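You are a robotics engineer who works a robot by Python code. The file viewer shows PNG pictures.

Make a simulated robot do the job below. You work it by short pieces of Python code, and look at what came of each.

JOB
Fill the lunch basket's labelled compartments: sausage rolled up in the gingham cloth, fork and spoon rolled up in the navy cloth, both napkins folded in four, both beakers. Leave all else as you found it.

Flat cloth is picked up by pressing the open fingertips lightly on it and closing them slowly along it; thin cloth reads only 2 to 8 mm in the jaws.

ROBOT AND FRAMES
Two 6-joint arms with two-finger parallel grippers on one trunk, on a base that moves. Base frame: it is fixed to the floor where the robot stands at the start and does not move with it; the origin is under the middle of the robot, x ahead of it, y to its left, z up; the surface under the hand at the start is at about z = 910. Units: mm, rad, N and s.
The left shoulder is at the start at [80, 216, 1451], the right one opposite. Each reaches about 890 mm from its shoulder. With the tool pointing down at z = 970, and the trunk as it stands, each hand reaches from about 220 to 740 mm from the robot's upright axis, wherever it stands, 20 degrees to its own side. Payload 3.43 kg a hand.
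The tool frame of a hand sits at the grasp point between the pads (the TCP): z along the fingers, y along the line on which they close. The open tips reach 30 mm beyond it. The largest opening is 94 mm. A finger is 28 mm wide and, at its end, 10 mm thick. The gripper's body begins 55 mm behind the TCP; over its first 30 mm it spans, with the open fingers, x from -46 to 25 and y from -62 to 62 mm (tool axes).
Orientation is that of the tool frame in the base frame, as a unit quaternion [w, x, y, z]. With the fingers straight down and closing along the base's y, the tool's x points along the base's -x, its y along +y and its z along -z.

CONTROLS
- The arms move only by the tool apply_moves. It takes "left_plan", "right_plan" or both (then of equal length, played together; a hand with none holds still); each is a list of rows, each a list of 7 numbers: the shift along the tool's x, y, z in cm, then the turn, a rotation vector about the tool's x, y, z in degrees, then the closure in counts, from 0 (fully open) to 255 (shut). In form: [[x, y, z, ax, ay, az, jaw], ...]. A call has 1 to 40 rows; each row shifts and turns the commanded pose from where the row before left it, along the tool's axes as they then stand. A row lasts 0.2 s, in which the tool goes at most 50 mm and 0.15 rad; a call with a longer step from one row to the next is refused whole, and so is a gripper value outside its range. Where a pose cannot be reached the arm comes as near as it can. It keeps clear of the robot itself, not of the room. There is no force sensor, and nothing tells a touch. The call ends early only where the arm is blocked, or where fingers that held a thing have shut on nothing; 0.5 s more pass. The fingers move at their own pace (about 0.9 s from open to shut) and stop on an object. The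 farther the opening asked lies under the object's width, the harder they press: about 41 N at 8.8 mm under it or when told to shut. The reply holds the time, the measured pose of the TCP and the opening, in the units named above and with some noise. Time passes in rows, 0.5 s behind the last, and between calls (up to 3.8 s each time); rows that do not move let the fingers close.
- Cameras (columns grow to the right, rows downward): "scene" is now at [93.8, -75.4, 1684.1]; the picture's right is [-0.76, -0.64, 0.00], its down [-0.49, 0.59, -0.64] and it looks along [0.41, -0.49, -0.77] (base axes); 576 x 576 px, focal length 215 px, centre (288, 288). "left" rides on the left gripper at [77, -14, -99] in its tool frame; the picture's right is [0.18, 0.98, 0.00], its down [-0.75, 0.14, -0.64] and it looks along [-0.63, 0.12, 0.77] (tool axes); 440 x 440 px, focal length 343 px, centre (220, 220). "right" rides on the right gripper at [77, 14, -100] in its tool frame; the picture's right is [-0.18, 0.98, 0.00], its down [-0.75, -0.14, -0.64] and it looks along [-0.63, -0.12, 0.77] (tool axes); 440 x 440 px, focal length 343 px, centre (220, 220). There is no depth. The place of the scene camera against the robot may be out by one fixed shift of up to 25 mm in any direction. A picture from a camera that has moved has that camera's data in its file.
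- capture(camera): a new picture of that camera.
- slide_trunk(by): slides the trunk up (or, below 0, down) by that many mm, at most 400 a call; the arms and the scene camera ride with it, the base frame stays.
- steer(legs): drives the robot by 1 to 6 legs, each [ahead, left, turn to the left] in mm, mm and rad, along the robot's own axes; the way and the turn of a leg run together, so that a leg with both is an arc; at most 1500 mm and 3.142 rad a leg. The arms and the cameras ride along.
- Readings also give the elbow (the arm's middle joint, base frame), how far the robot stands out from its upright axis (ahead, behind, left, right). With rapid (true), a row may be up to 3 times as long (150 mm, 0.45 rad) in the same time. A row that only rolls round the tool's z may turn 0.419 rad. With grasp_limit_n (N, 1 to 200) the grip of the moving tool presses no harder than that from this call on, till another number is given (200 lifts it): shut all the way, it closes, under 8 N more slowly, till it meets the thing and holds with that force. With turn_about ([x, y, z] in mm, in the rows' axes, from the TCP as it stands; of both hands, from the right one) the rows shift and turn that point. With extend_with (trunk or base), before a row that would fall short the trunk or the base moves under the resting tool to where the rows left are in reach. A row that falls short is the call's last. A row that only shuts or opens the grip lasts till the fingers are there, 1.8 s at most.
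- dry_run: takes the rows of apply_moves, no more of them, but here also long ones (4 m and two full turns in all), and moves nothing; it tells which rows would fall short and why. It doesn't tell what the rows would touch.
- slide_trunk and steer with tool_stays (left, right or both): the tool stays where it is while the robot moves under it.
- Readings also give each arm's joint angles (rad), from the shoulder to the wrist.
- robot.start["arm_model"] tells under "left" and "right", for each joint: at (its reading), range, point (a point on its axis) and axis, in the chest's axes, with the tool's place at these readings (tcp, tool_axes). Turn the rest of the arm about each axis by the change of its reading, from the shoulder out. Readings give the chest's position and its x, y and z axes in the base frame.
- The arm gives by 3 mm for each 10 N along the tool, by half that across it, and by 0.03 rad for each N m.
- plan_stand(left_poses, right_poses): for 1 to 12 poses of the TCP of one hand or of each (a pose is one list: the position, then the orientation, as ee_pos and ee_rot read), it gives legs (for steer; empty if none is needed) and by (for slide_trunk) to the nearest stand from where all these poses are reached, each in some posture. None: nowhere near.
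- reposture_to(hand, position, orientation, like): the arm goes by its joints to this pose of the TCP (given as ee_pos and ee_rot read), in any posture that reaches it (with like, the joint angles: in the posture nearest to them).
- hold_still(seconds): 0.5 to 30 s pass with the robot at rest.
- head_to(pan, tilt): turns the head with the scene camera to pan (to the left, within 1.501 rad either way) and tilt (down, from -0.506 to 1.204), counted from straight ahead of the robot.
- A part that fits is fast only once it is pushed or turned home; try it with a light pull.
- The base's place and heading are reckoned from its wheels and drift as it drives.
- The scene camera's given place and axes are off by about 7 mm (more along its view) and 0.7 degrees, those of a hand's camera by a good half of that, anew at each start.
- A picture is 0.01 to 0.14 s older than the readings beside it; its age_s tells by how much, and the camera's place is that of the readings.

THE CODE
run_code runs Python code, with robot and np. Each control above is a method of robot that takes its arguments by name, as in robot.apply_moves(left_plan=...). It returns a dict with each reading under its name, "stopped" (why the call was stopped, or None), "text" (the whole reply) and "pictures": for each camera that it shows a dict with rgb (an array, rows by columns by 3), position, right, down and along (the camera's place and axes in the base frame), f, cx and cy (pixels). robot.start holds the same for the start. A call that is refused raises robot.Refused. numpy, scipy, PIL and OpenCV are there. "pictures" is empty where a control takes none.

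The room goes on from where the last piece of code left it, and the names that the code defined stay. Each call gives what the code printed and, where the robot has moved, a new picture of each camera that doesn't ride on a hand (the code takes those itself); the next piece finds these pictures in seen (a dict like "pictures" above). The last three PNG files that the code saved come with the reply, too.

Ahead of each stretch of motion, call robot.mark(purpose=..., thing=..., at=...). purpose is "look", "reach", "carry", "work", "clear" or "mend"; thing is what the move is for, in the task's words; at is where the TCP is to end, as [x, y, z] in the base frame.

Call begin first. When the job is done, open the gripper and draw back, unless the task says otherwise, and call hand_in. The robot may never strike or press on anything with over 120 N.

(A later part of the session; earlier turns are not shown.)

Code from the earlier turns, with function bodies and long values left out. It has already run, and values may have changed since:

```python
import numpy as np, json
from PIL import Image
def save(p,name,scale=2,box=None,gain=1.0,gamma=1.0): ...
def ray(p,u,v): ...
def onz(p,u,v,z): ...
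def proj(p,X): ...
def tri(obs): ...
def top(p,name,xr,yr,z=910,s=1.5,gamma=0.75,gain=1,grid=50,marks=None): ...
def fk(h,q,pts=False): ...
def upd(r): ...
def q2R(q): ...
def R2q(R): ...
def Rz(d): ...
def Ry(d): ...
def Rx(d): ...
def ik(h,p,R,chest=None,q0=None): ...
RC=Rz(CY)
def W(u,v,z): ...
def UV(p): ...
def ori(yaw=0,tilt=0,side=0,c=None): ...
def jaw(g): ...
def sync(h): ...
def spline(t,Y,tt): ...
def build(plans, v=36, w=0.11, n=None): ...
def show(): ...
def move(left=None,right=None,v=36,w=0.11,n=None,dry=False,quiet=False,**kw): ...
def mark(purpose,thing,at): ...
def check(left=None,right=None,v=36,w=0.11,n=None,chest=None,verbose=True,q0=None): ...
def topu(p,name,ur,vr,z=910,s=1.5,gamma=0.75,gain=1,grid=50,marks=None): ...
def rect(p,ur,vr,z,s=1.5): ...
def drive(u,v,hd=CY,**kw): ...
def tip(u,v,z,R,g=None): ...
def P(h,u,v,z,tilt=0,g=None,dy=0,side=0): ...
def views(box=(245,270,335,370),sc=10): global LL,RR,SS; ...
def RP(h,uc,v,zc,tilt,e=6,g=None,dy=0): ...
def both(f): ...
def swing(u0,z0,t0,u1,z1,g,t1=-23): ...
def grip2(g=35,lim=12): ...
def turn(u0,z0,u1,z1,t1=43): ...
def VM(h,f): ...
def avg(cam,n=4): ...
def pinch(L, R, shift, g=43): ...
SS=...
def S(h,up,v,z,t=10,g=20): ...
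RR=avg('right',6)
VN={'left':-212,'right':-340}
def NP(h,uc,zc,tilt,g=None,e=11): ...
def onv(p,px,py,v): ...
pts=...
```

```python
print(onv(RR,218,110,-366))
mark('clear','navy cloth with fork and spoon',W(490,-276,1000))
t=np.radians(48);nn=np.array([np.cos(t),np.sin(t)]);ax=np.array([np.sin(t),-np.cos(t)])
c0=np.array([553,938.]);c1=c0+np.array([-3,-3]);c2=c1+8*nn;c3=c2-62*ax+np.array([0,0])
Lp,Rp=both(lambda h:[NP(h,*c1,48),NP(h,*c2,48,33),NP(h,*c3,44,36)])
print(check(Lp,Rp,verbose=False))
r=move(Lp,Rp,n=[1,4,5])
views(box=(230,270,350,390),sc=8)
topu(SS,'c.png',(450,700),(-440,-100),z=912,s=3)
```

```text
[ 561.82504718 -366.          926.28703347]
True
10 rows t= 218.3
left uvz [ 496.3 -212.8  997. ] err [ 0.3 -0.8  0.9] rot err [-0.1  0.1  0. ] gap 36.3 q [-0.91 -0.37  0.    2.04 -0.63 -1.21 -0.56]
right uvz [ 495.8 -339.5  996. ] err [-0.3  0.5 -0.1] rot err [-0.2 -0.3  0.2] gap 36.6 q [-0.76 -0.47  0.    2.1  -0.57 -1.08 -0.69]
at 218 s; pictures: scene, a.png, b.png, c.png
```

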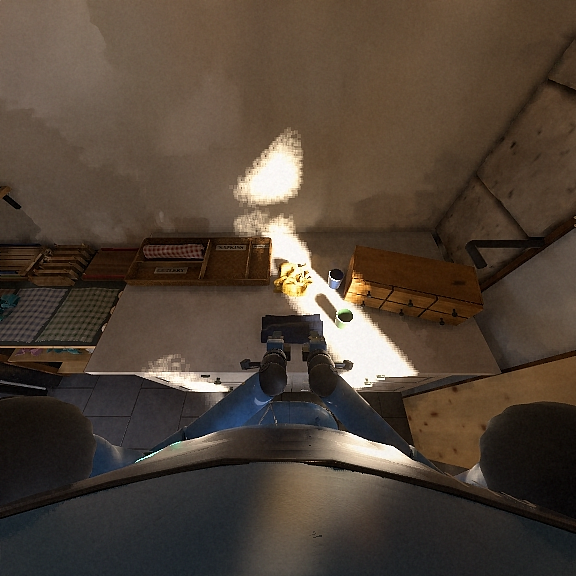

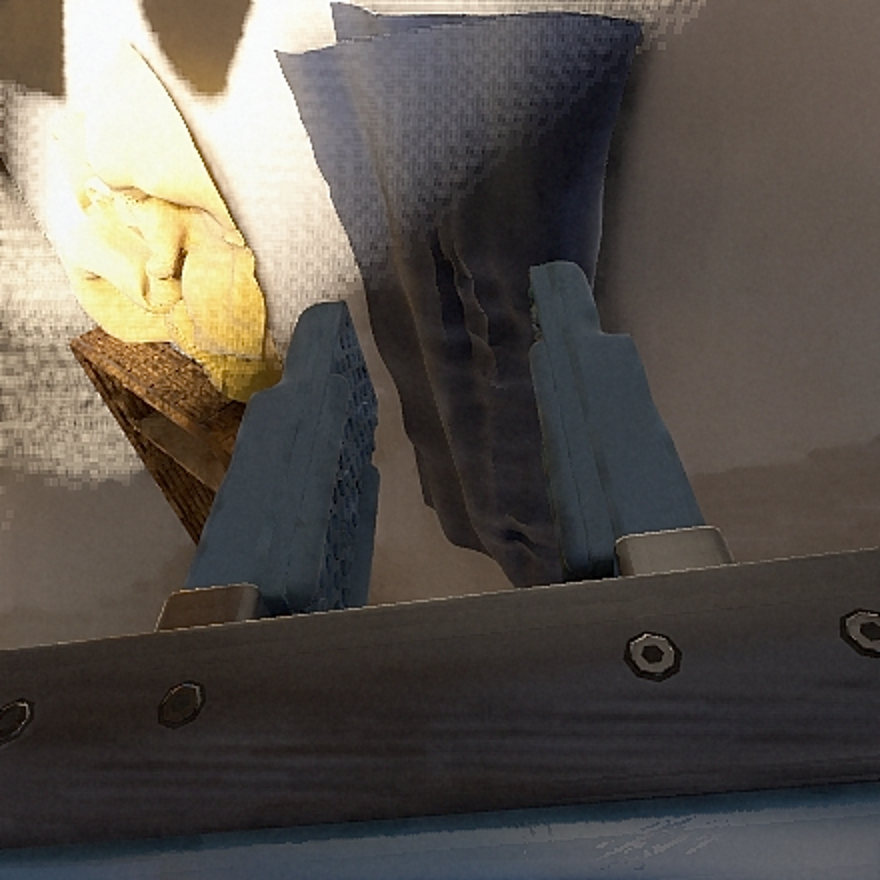

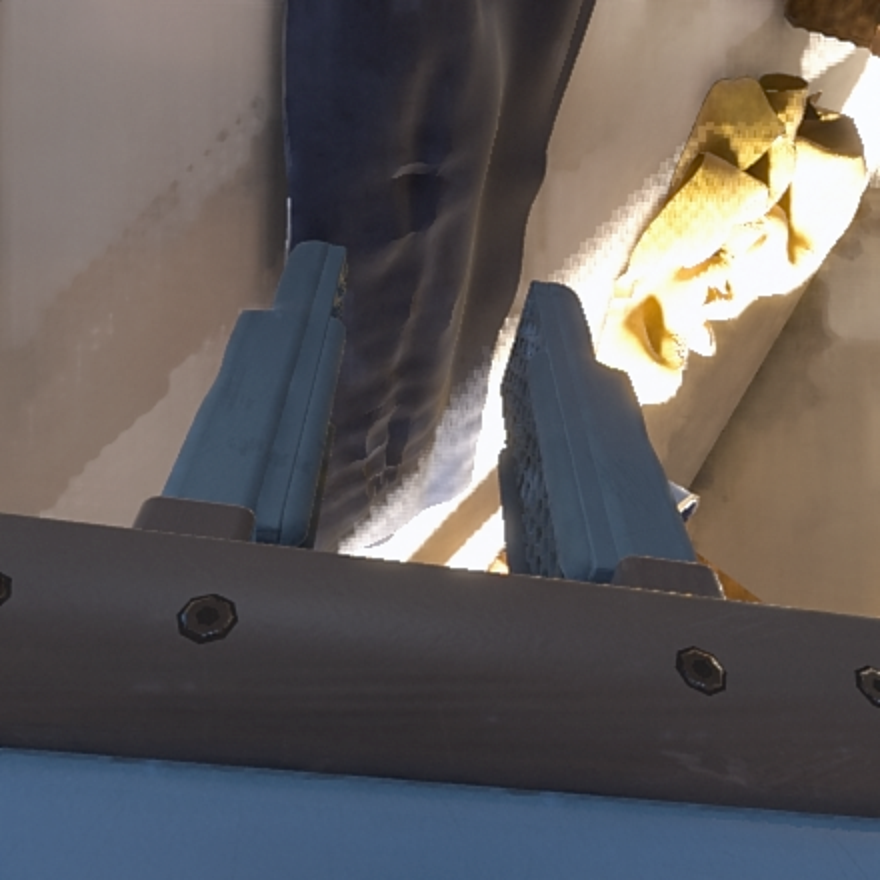

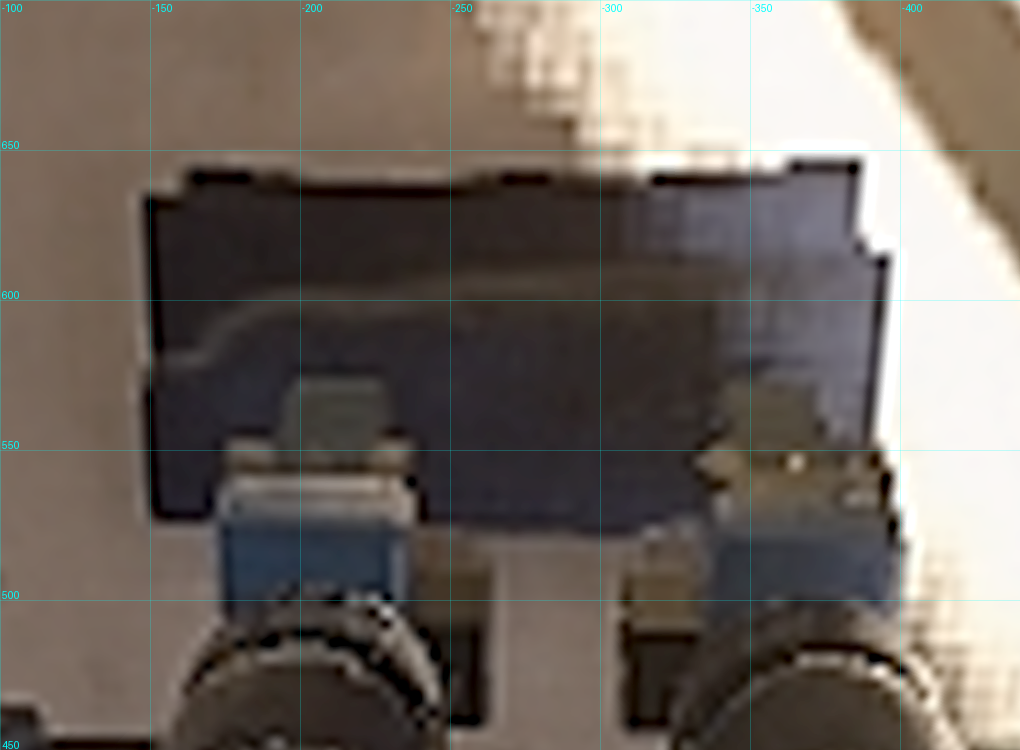

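```python
RR=avg('right',5);LL=avg('left',5)
topu(RR,'a.png',(480,680),(-420,-130),z=914,s=3.5,gamma=.65,grid=20)
topu(LL,'b.png',(480,680),(-420,-130),z=914,s=3.5,gamma=.65,grid=20)
save(RR,'c.png',4,box=(120,0,340,300),gamma=.6)
```

```text
at 218 s; pictures: a.png, b.png, c.png
```

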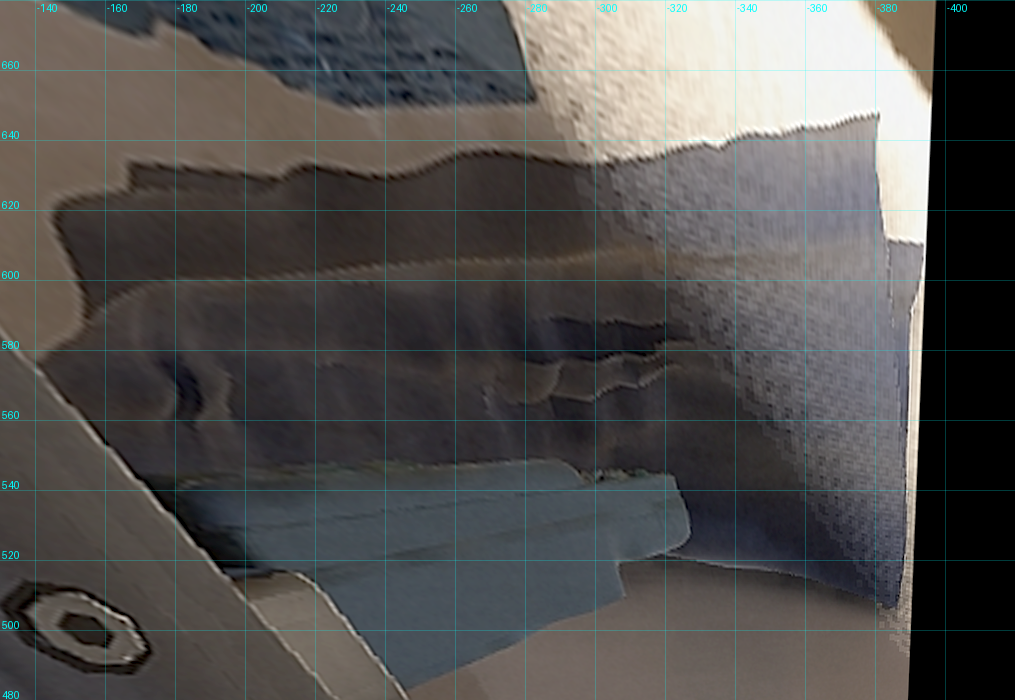

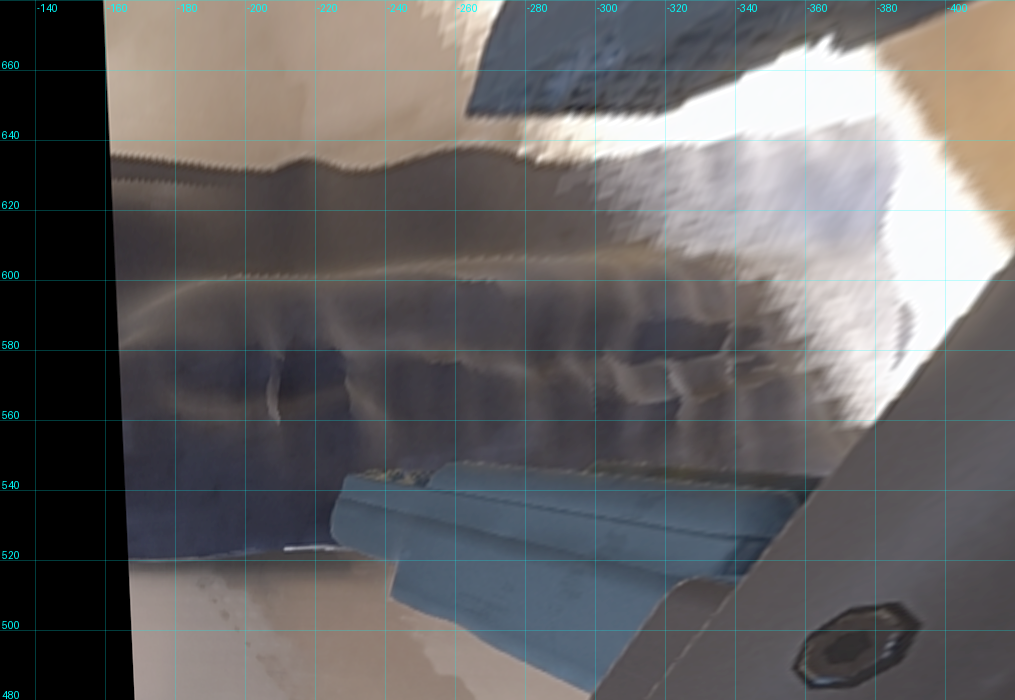

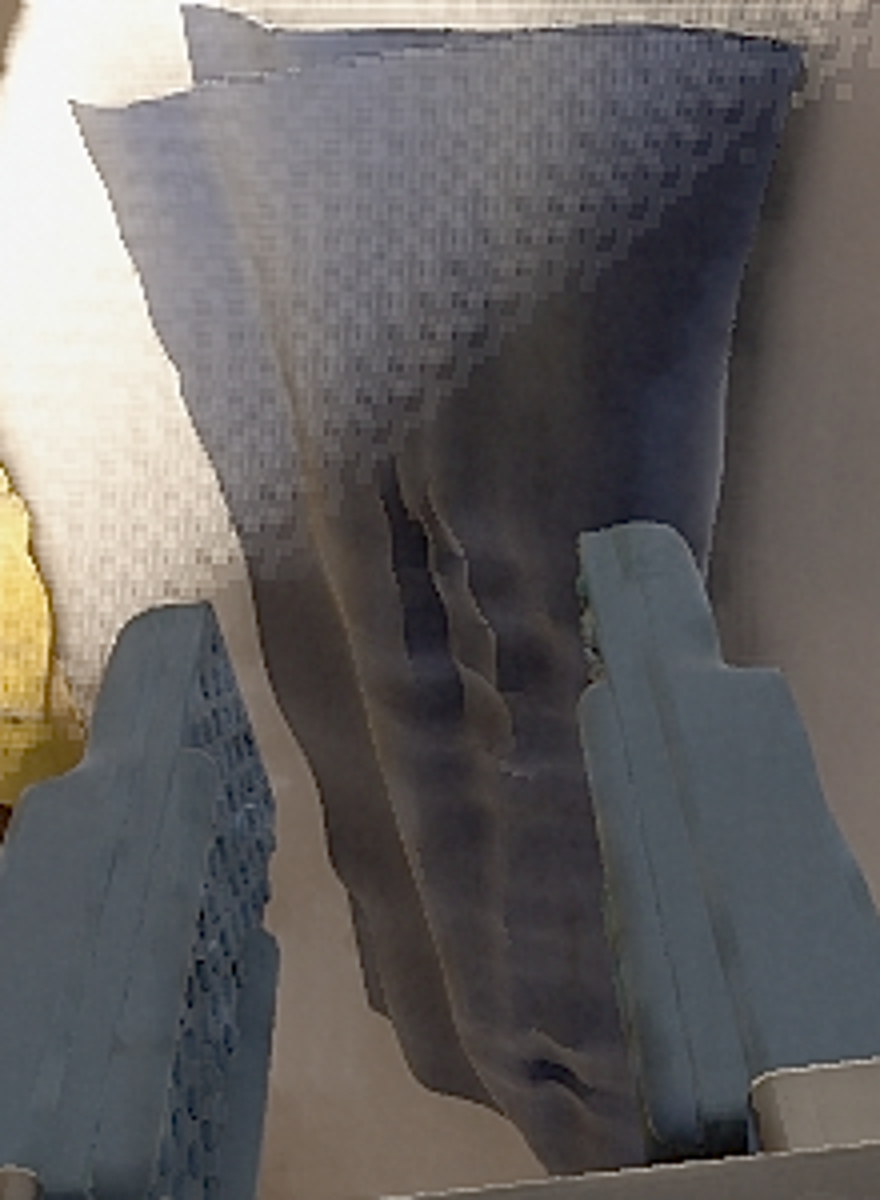

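```python
mark('reach','navy cloth',W(655,-276,985))
Lp,Rp=both(lambda h:[P(h,585,VN[h],975,22,15),P(h,652,VN[h],955,3,0)])
print(check(Lp,Rp,verbose=False))
r=move(Lp,Rp,grasp_limit_n=200)
RR=avg('right',5);LL=avg('left',5)
topu(RR,'a.png',(480,680),(-420,-130),z=912,s=3.5,gamma=.65,grid=20)
topu(LL,'b.png',(480,680),(-420,-130),z=912,s=3.5,gamma=.65,grid=20)
Image.fromarray(np.hstack([(((LL['rgb']/255)**.65)*255).astype(np.uint8),(((RR['rgb']/255)**.65)*255).astype(np.uint8)])).resize((1760,880),Image.BICUBIC).save('c.png')
```

```text
True
8 rows t= 220.5
left uvz [ 651.3 -212.6  986. ] err [ 0.9 -0.6  1. ] rot err [-0.1  0.2 -0.1] gap 0.0 q [-0.39  0.29  0.    1.48 -0.02 -1.72 -1.18]
right uvz [ 649.4 -339.6  984.6] err [-1.   0.4 -0.4] rot err [ 0.  -0.1  0. ] gap 0.0 q [-0.3   0.24  0.    1.54 -0.01 -1.73 -1.28]
at 221 s; pictures: scene, a.png, b.png, c.png
```

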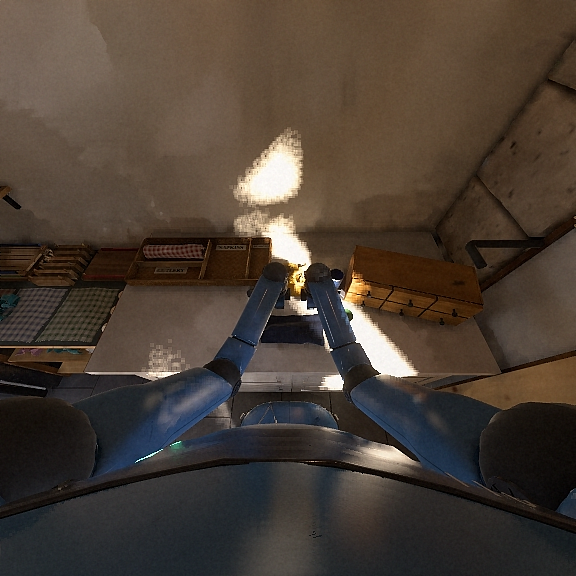

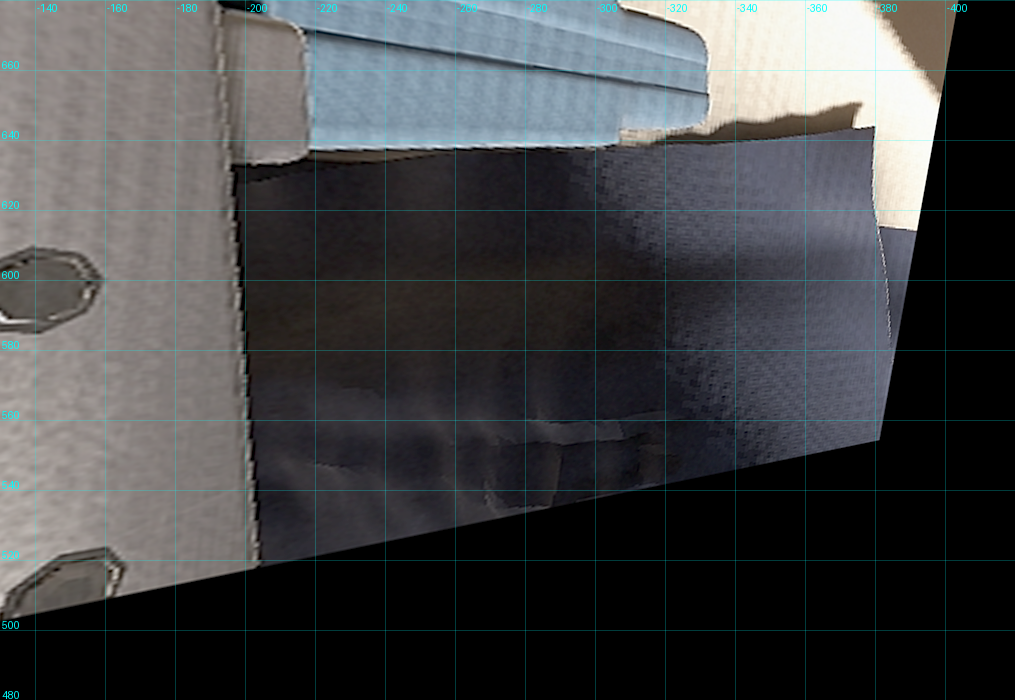

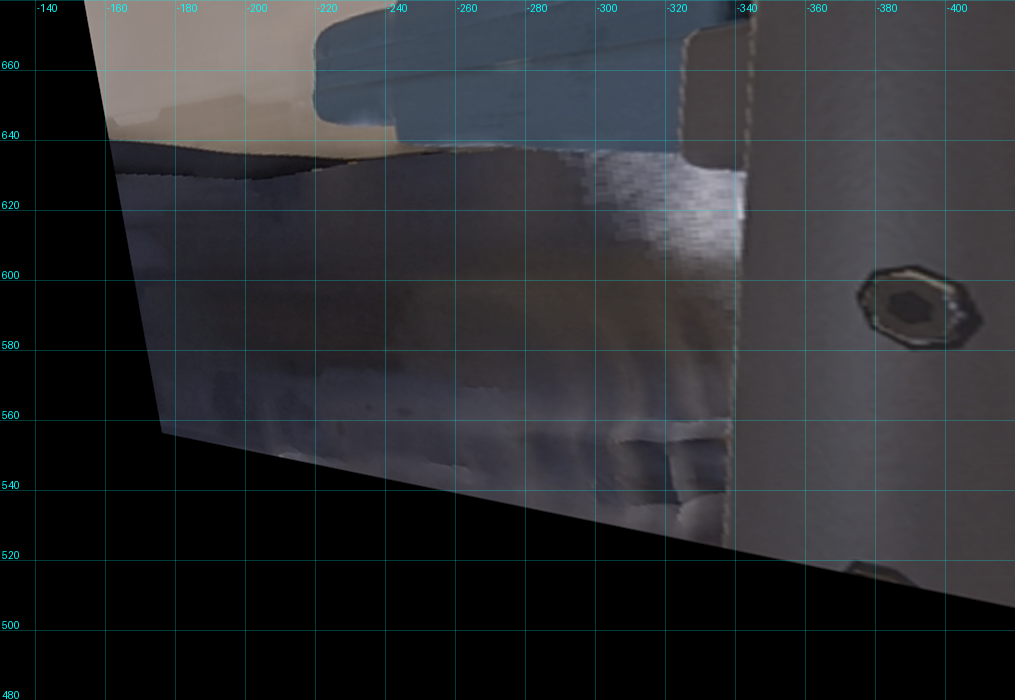

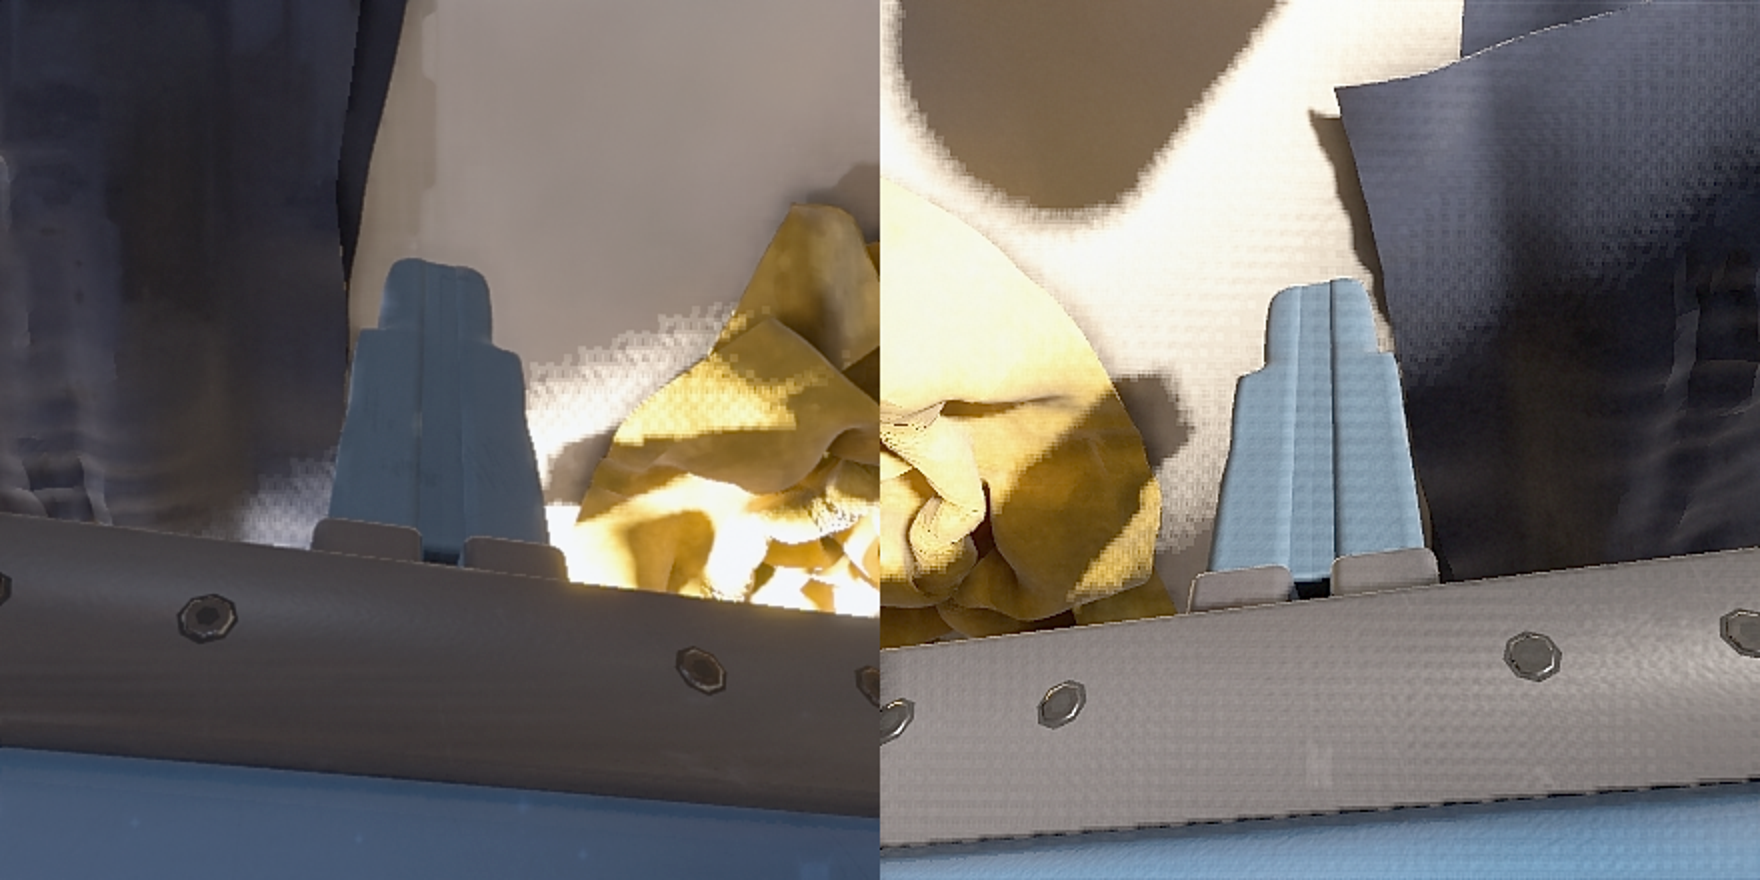

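```python
mark('work','navy cloth',W(612,-276,943))
Lp=[P('left',643,-212,925,0,0),P('left',642,-212,913.0,0,0),P('left',620,-212,913.0,0,0)]
Rp=[P('right',655,-340,925,0,0),P('right',654,-340,913.0,0,0),P('right',606,-340,913.0,0,0)]
r=move(Lp,Rp,n=[2,2,5])
def hv(ur=(480,680),vr=(-420,-130),z=912,n=4):
    global RR,LL,SS
    RR=avg('right',n);LL=avg('left',n);SS=avg('scene',6)
    Image.fromarray(np.hstack([(((LL['rgb']/255)**.65)*255).astype(np.uint8),(((RR['rgb']/255)**.65)*255).astype(np.uint8)])).resize((1760,880),Image.BICUBIC).save('a.png')
    topu(SS,'b.png',ur,vr,z=z,s=3,gamma=.65,grid=50)
hv()
```

```text
9 rows t= 222.7
left uvz [ 620.8 -213.1  943. ] err [ 0.8 -1.1  0. ] rot err [-0.1 -0.1 -0.1] gap 0.0 q [-0.41  0.23  0.    1.42  0.   -1.65 -1.16]
right uvz [ 605.6 -339.6  942.6] err [-0.4  0.4 -0.4] rot err [-0.  -0.2 -0. ] gap 0.0 q [-0.32  0.15  0.    1.53  0.   -1.68 -1.25]
at 223 s; pictures: scene, a.png, b.png
```

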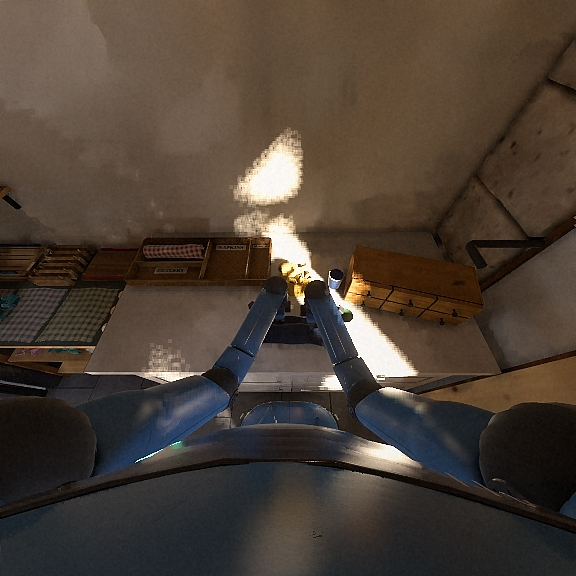

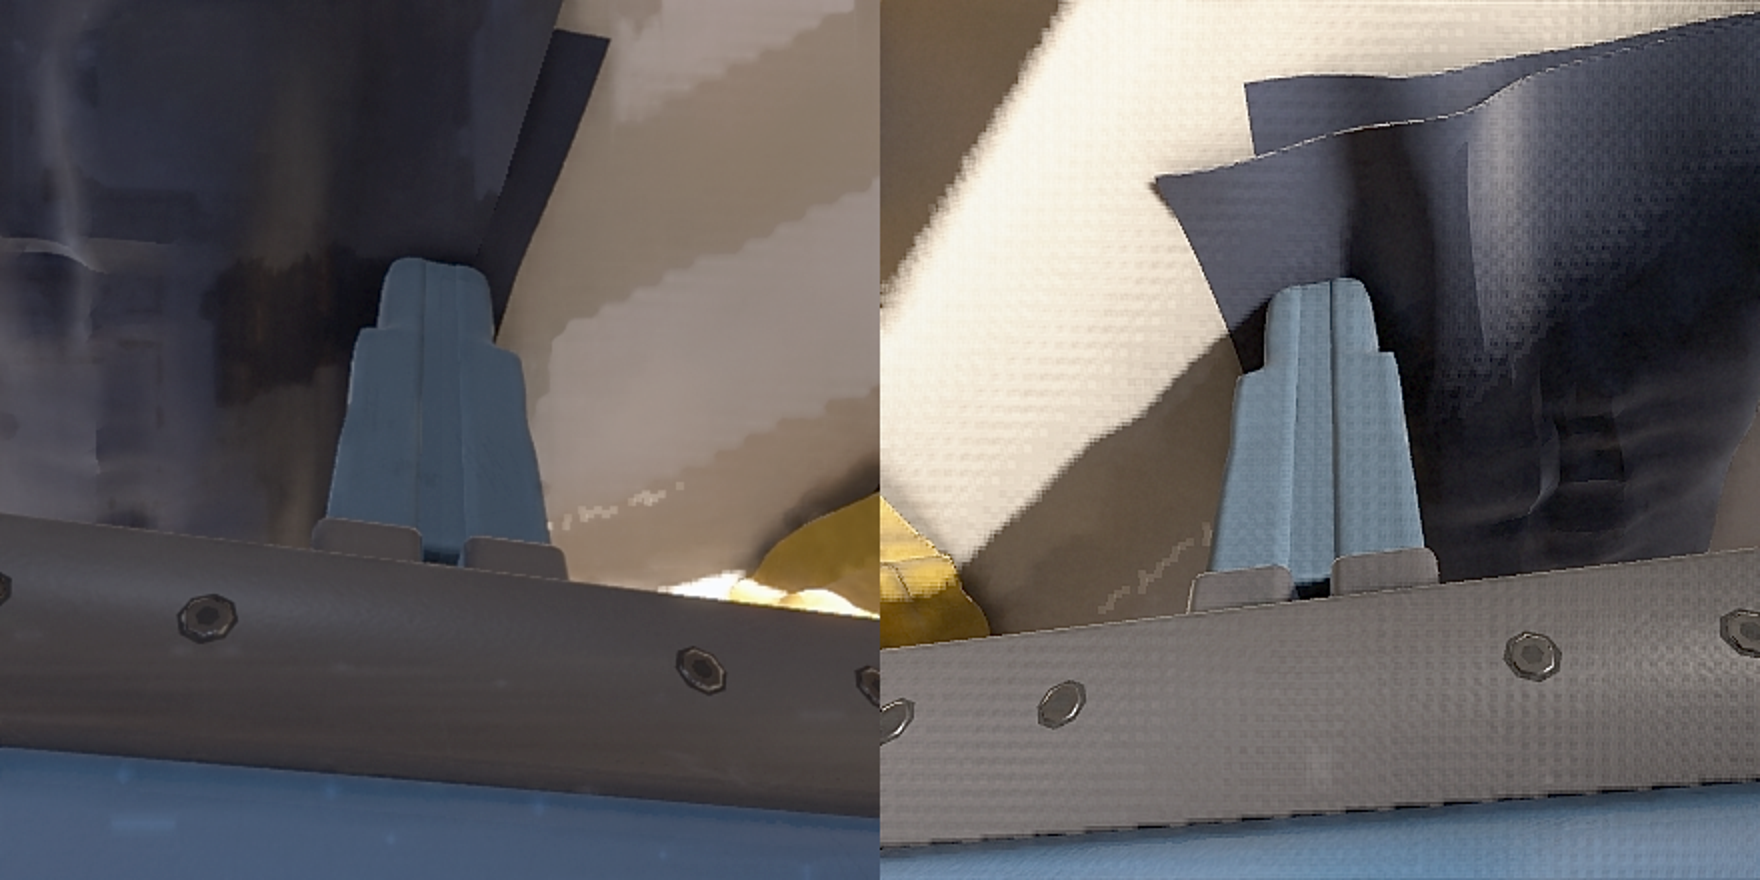

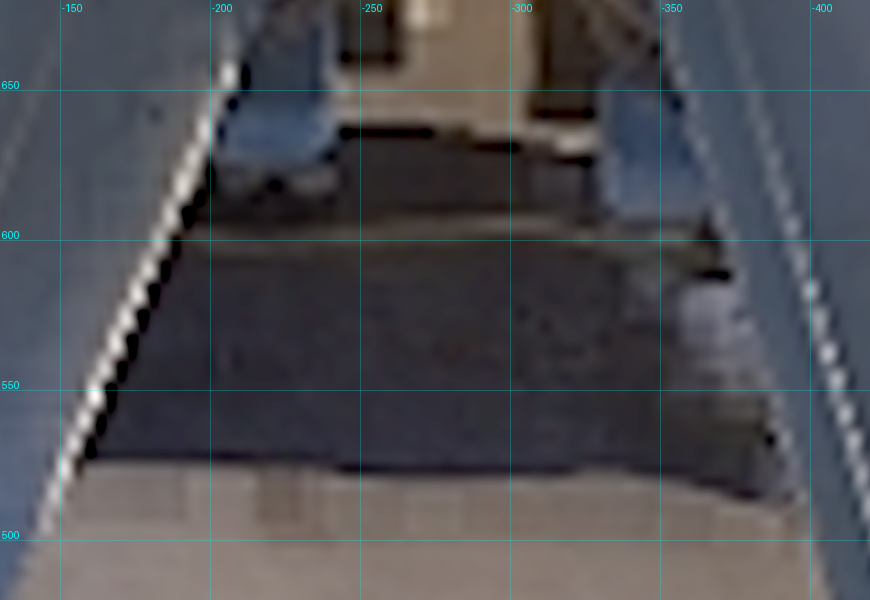

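```python
Lp=[P('left',620,-212,911.0,0,0),P('left',592,-212,911.0,0,0)]
Rp=[P('right',606,-340,911.2,0,0),P('right',584,-340,911.2,0,0)]
r=move(Lp,Rp,n=[1,6])
hv()
```

```text
7 rows t= 224.3
left uvz [ 592.8 -212.2  942.1] err [ 0.8 -0.2  1.1] rot err [-0.1 -0.1 -0.1] gap 0.0 q [-0.44  0.16  0.    1.52  0.   -1.67 -1.13]
right uvz [ 585.  -339.9  942. ] err [1.  0.1 0.8] rot err [-0.  -0.2 -0. ] gap 0.0 q [-0.34  0.09  0.    1.6   0.   -1.69 -1.24]
at 224 s; pictures: scene, a.png, b.png
```

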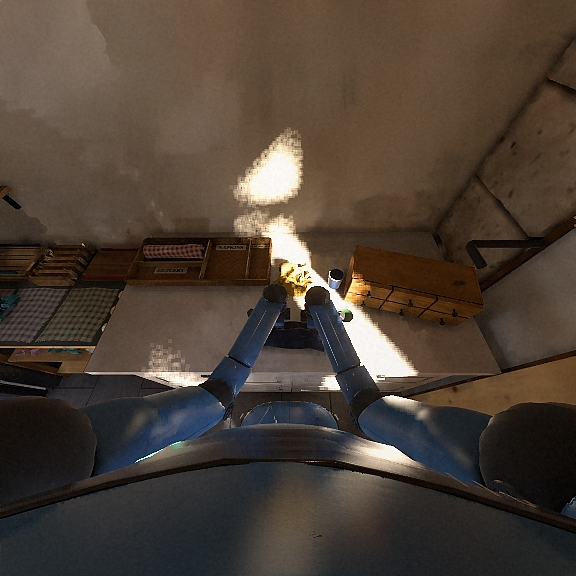

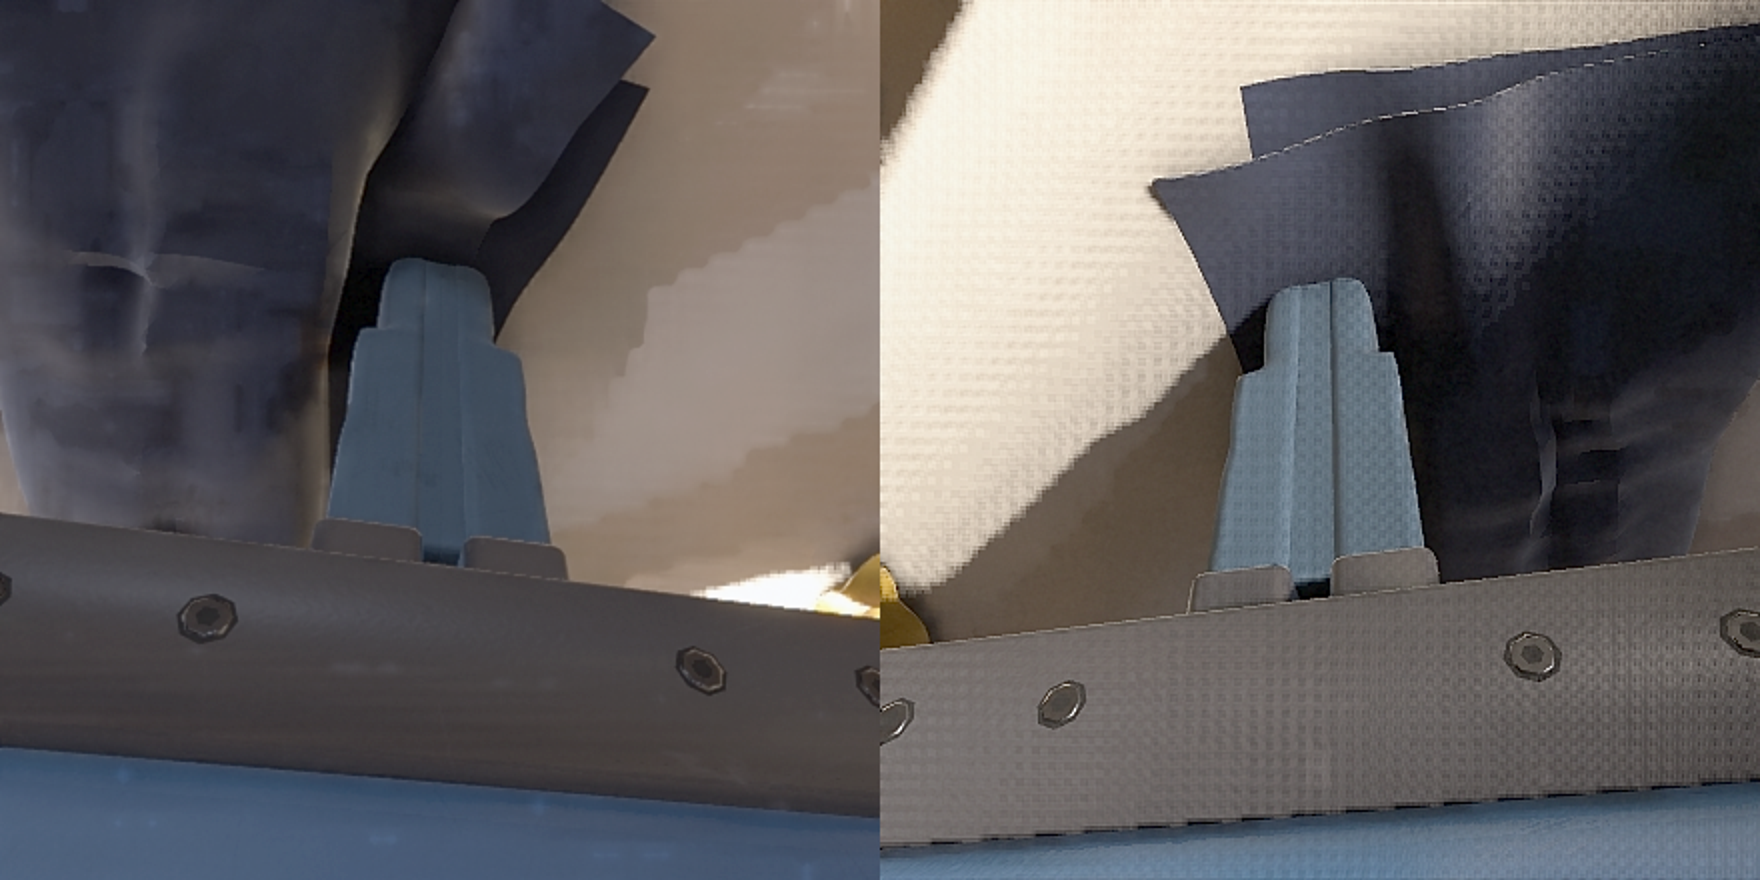

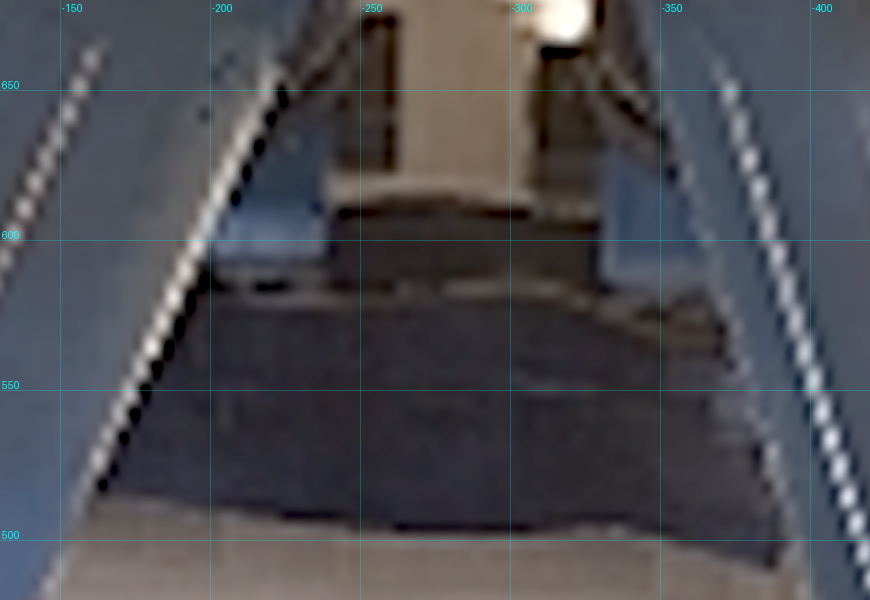

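```python
mark('reach','fork and spoon in the navy cloth',W(550,-276,943))
Lp=[P('left',590,-212,938,0,0),P('left',553,-212,940,0,64),P('left',553,-212,922,0,64),P('left',553,-212,913.0,0,64)]
Rp=[P('right',583,-340,938,0,0),P('right',548,-340,940,0,62),P('right',548,-340,922,0,62),P('right',548,-340,913.0,0,62)]
r=move(Lp,Rp,n=[2,4,2,2])
hv()
```

```text
10 rows t= 226.6
left uvz [ 553.6 -212.7  944. ] err [ 0.6 -0.7  1. ] rot err [-0.1 -0.2 -0.1] gap 64.0 q [-0.48  0.06  0.    1.65  0.   -1.7  -1.09]
right uvz [ 547.6 -340.   945. ] err [-0.4  0.   2. ] rot err [ 0.  0. -0.] gap 62.2 q [-0.37 -0.    0.    1.72  0.   -1.72 -1.2 ]
at 227 s; pictures: scene, a.png, b.png
```

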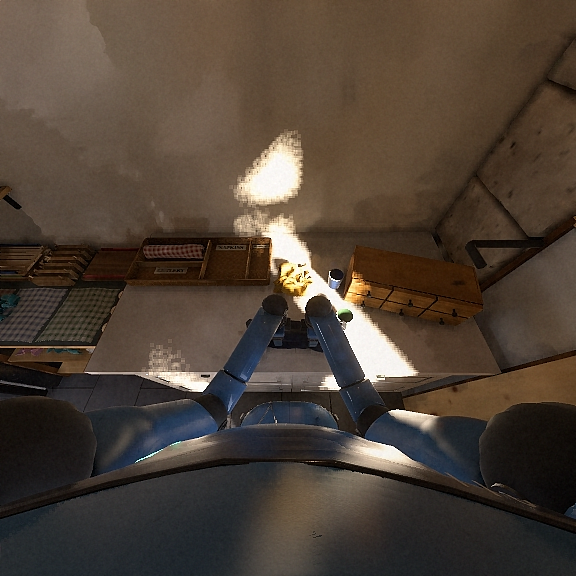

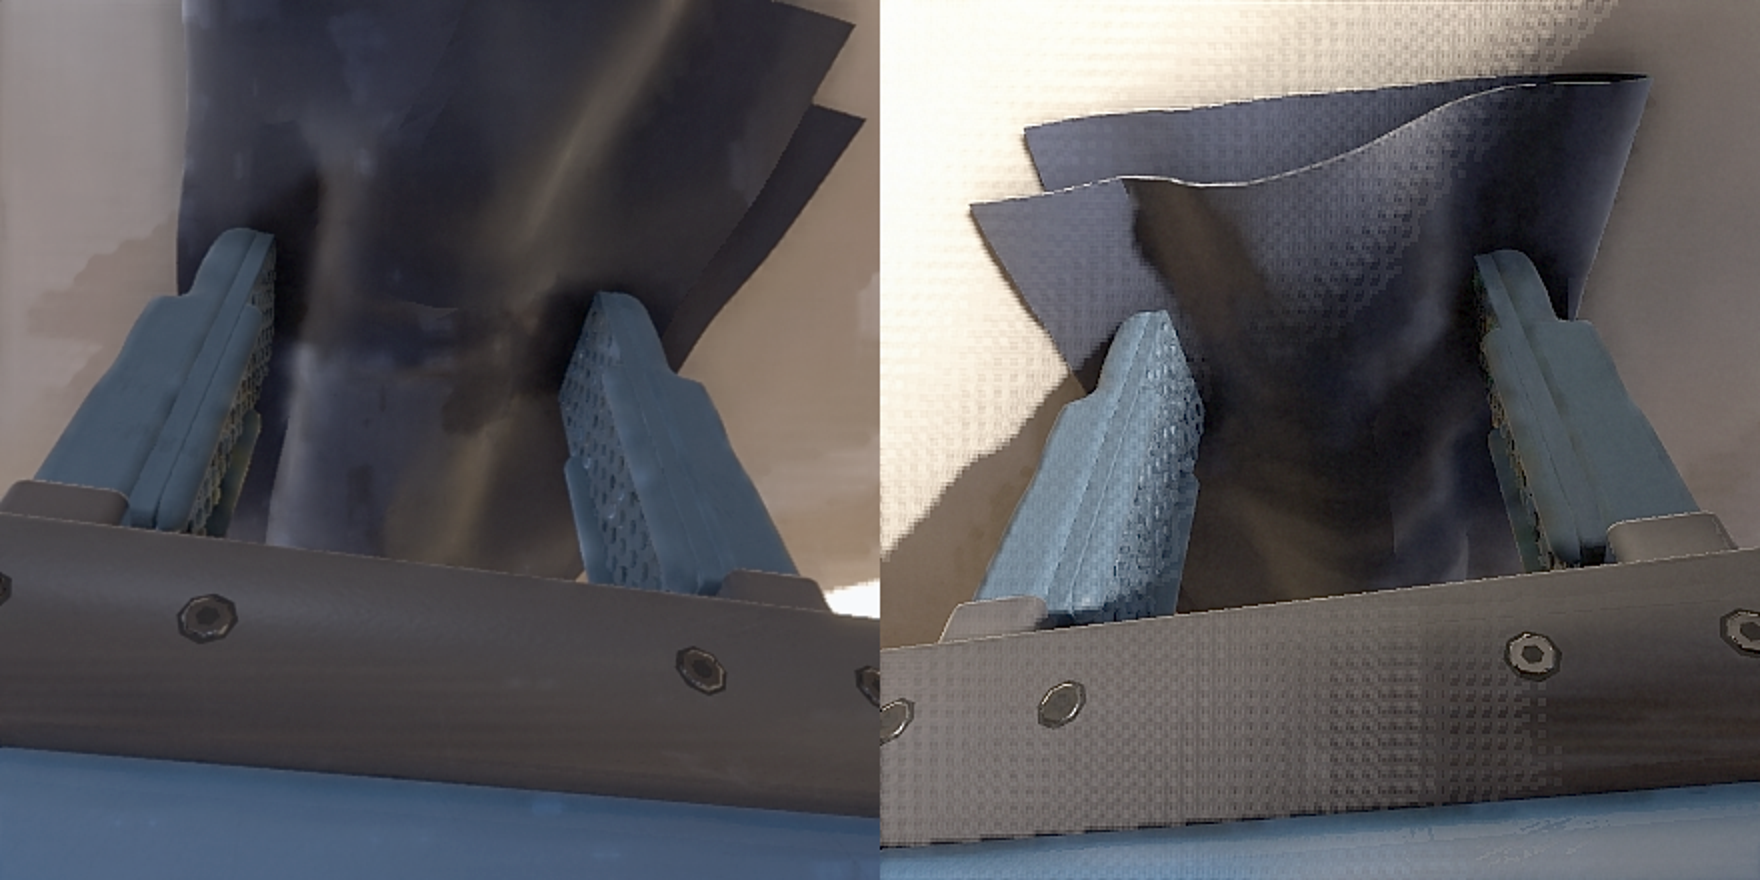

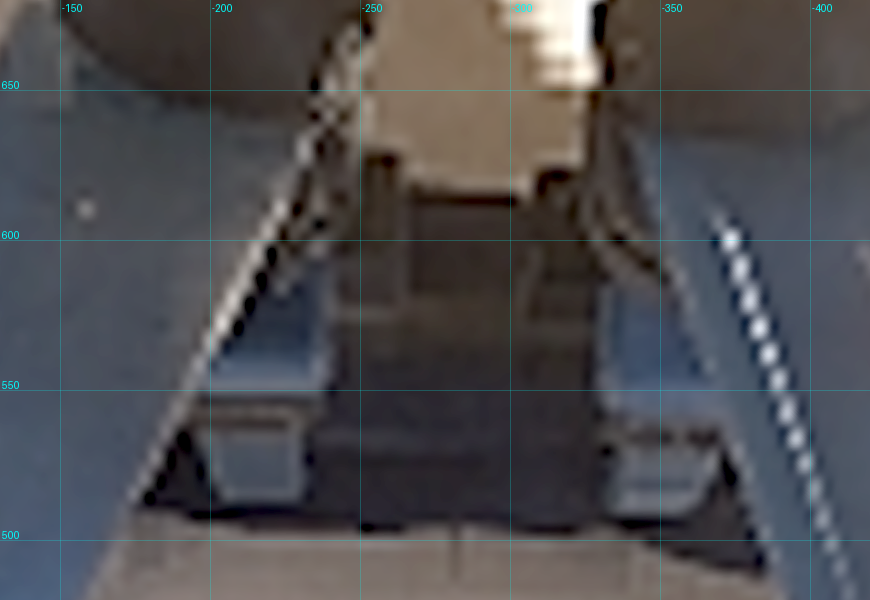

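```python
Lp=[P('left',537,-212,913.0,0,22),P('left',535,-212,912.6,0,0)]
Rp=[P('right',536,-340,913.6,0,26),P('right',533,-340,913.0,0,0)]
r=move(Lp,Rp,n=[7,3],grasp_limit_n=30)
hv()
```

```text
10 rows t= 229.3
left uvz [ 535.5 -211.9  944.3] err [0.5 0.1 1.7] rot err [-0.2  0.  -0.1] gap 24.1 q [-0.5   0.01  0.    1.7   0.   -1.71 -1.07]
right uvz [ 533.7 -339.6  943.6] err [0.7 0.4 0.6] rot err [-0.  -0.2 -0.2] gap 15.9 q [-0.39 -0.04  0.    1.76  0.   -1.71 -1.18]
at 229 s; pictures: scene, a.png, b.png
```

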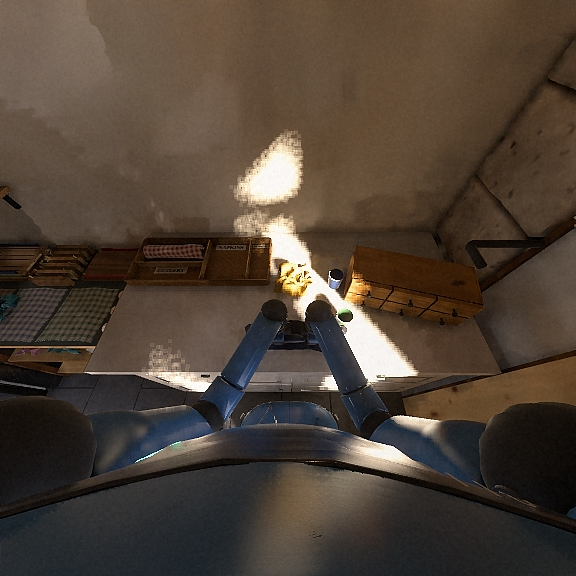

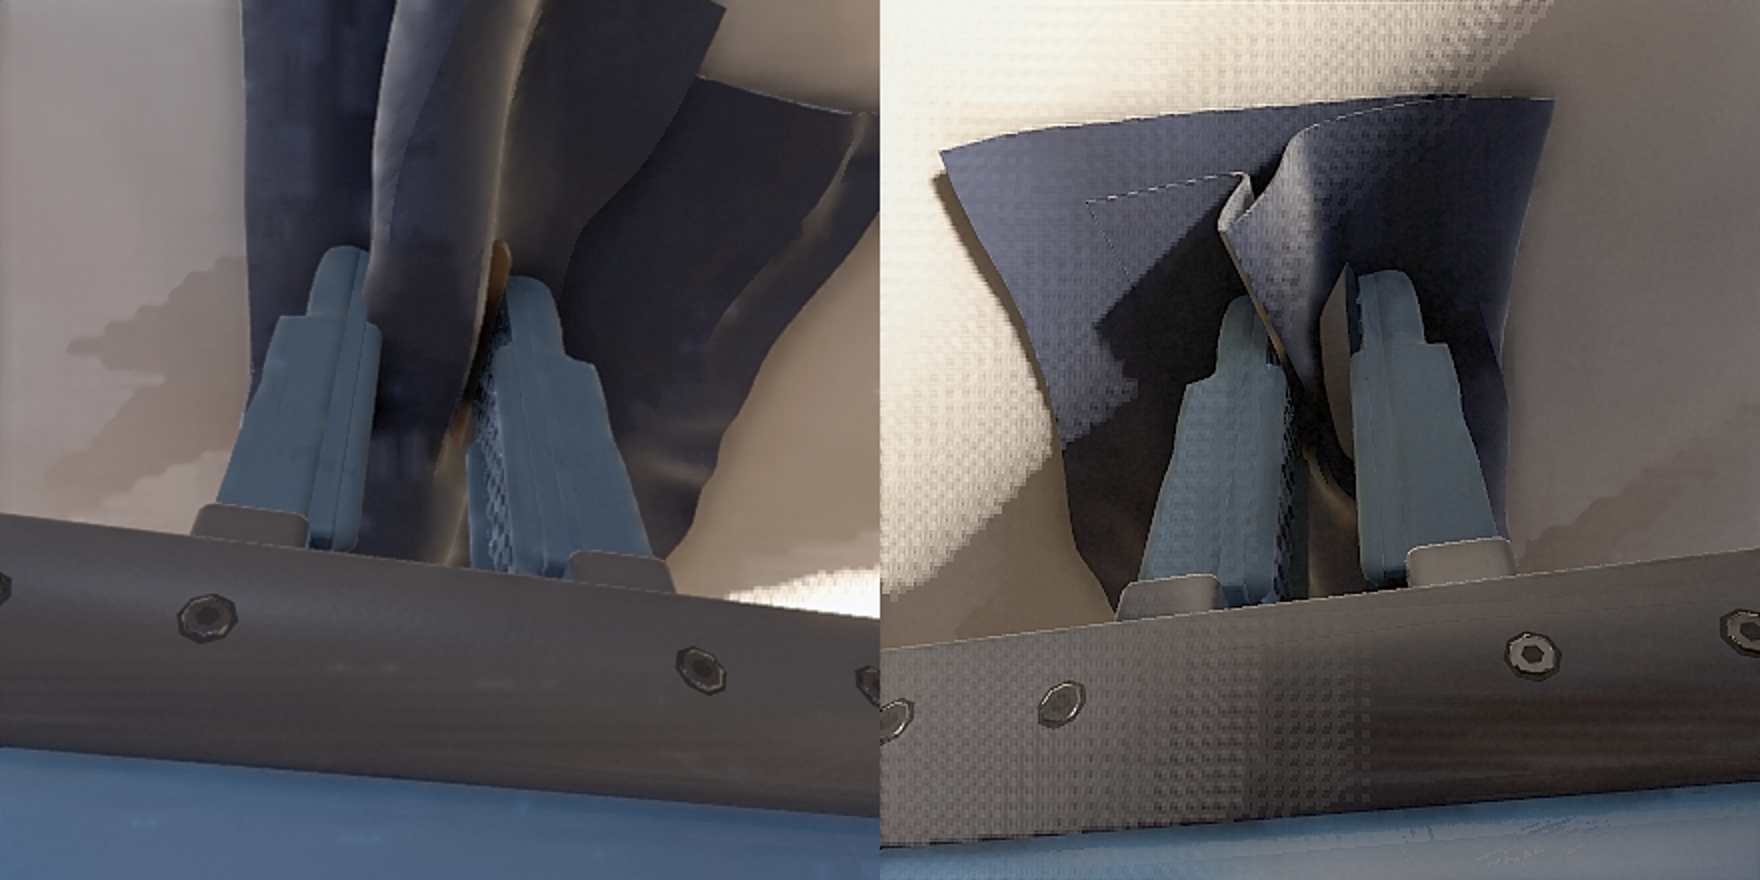

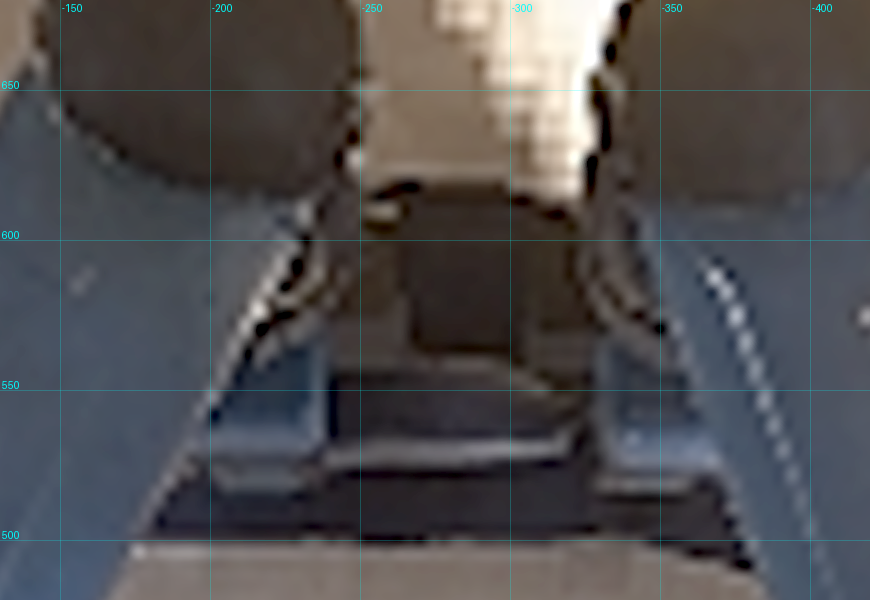

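```python
RR=avg('right',8);LL=avg('left',8)
save(LL,'a.png',7,box=(160,90,300,260),gamma=.6)
save(RR,'b.png',7,box=(140,70,280,260),gamma=.6)
show()
```

```text
left uvz [ 535.5 -211.9  944.3] err [0.5 0.1 1.7] rot err [-0.2  0.  -0.1] gap 24.1 q [-0.5   0.01  0.    1.7   0.   -1.71 -1.07]
right uvz [ 533.7 -339.6  943.6] err [0.7 0.4 0.6] rot err [-0.  -0.2 -0.2] gap 15.9 q [-0.39 -0.04  0.    1.76  0.   -1.71 -1.18]
at 229 s; pictures: a.png, b.png
```

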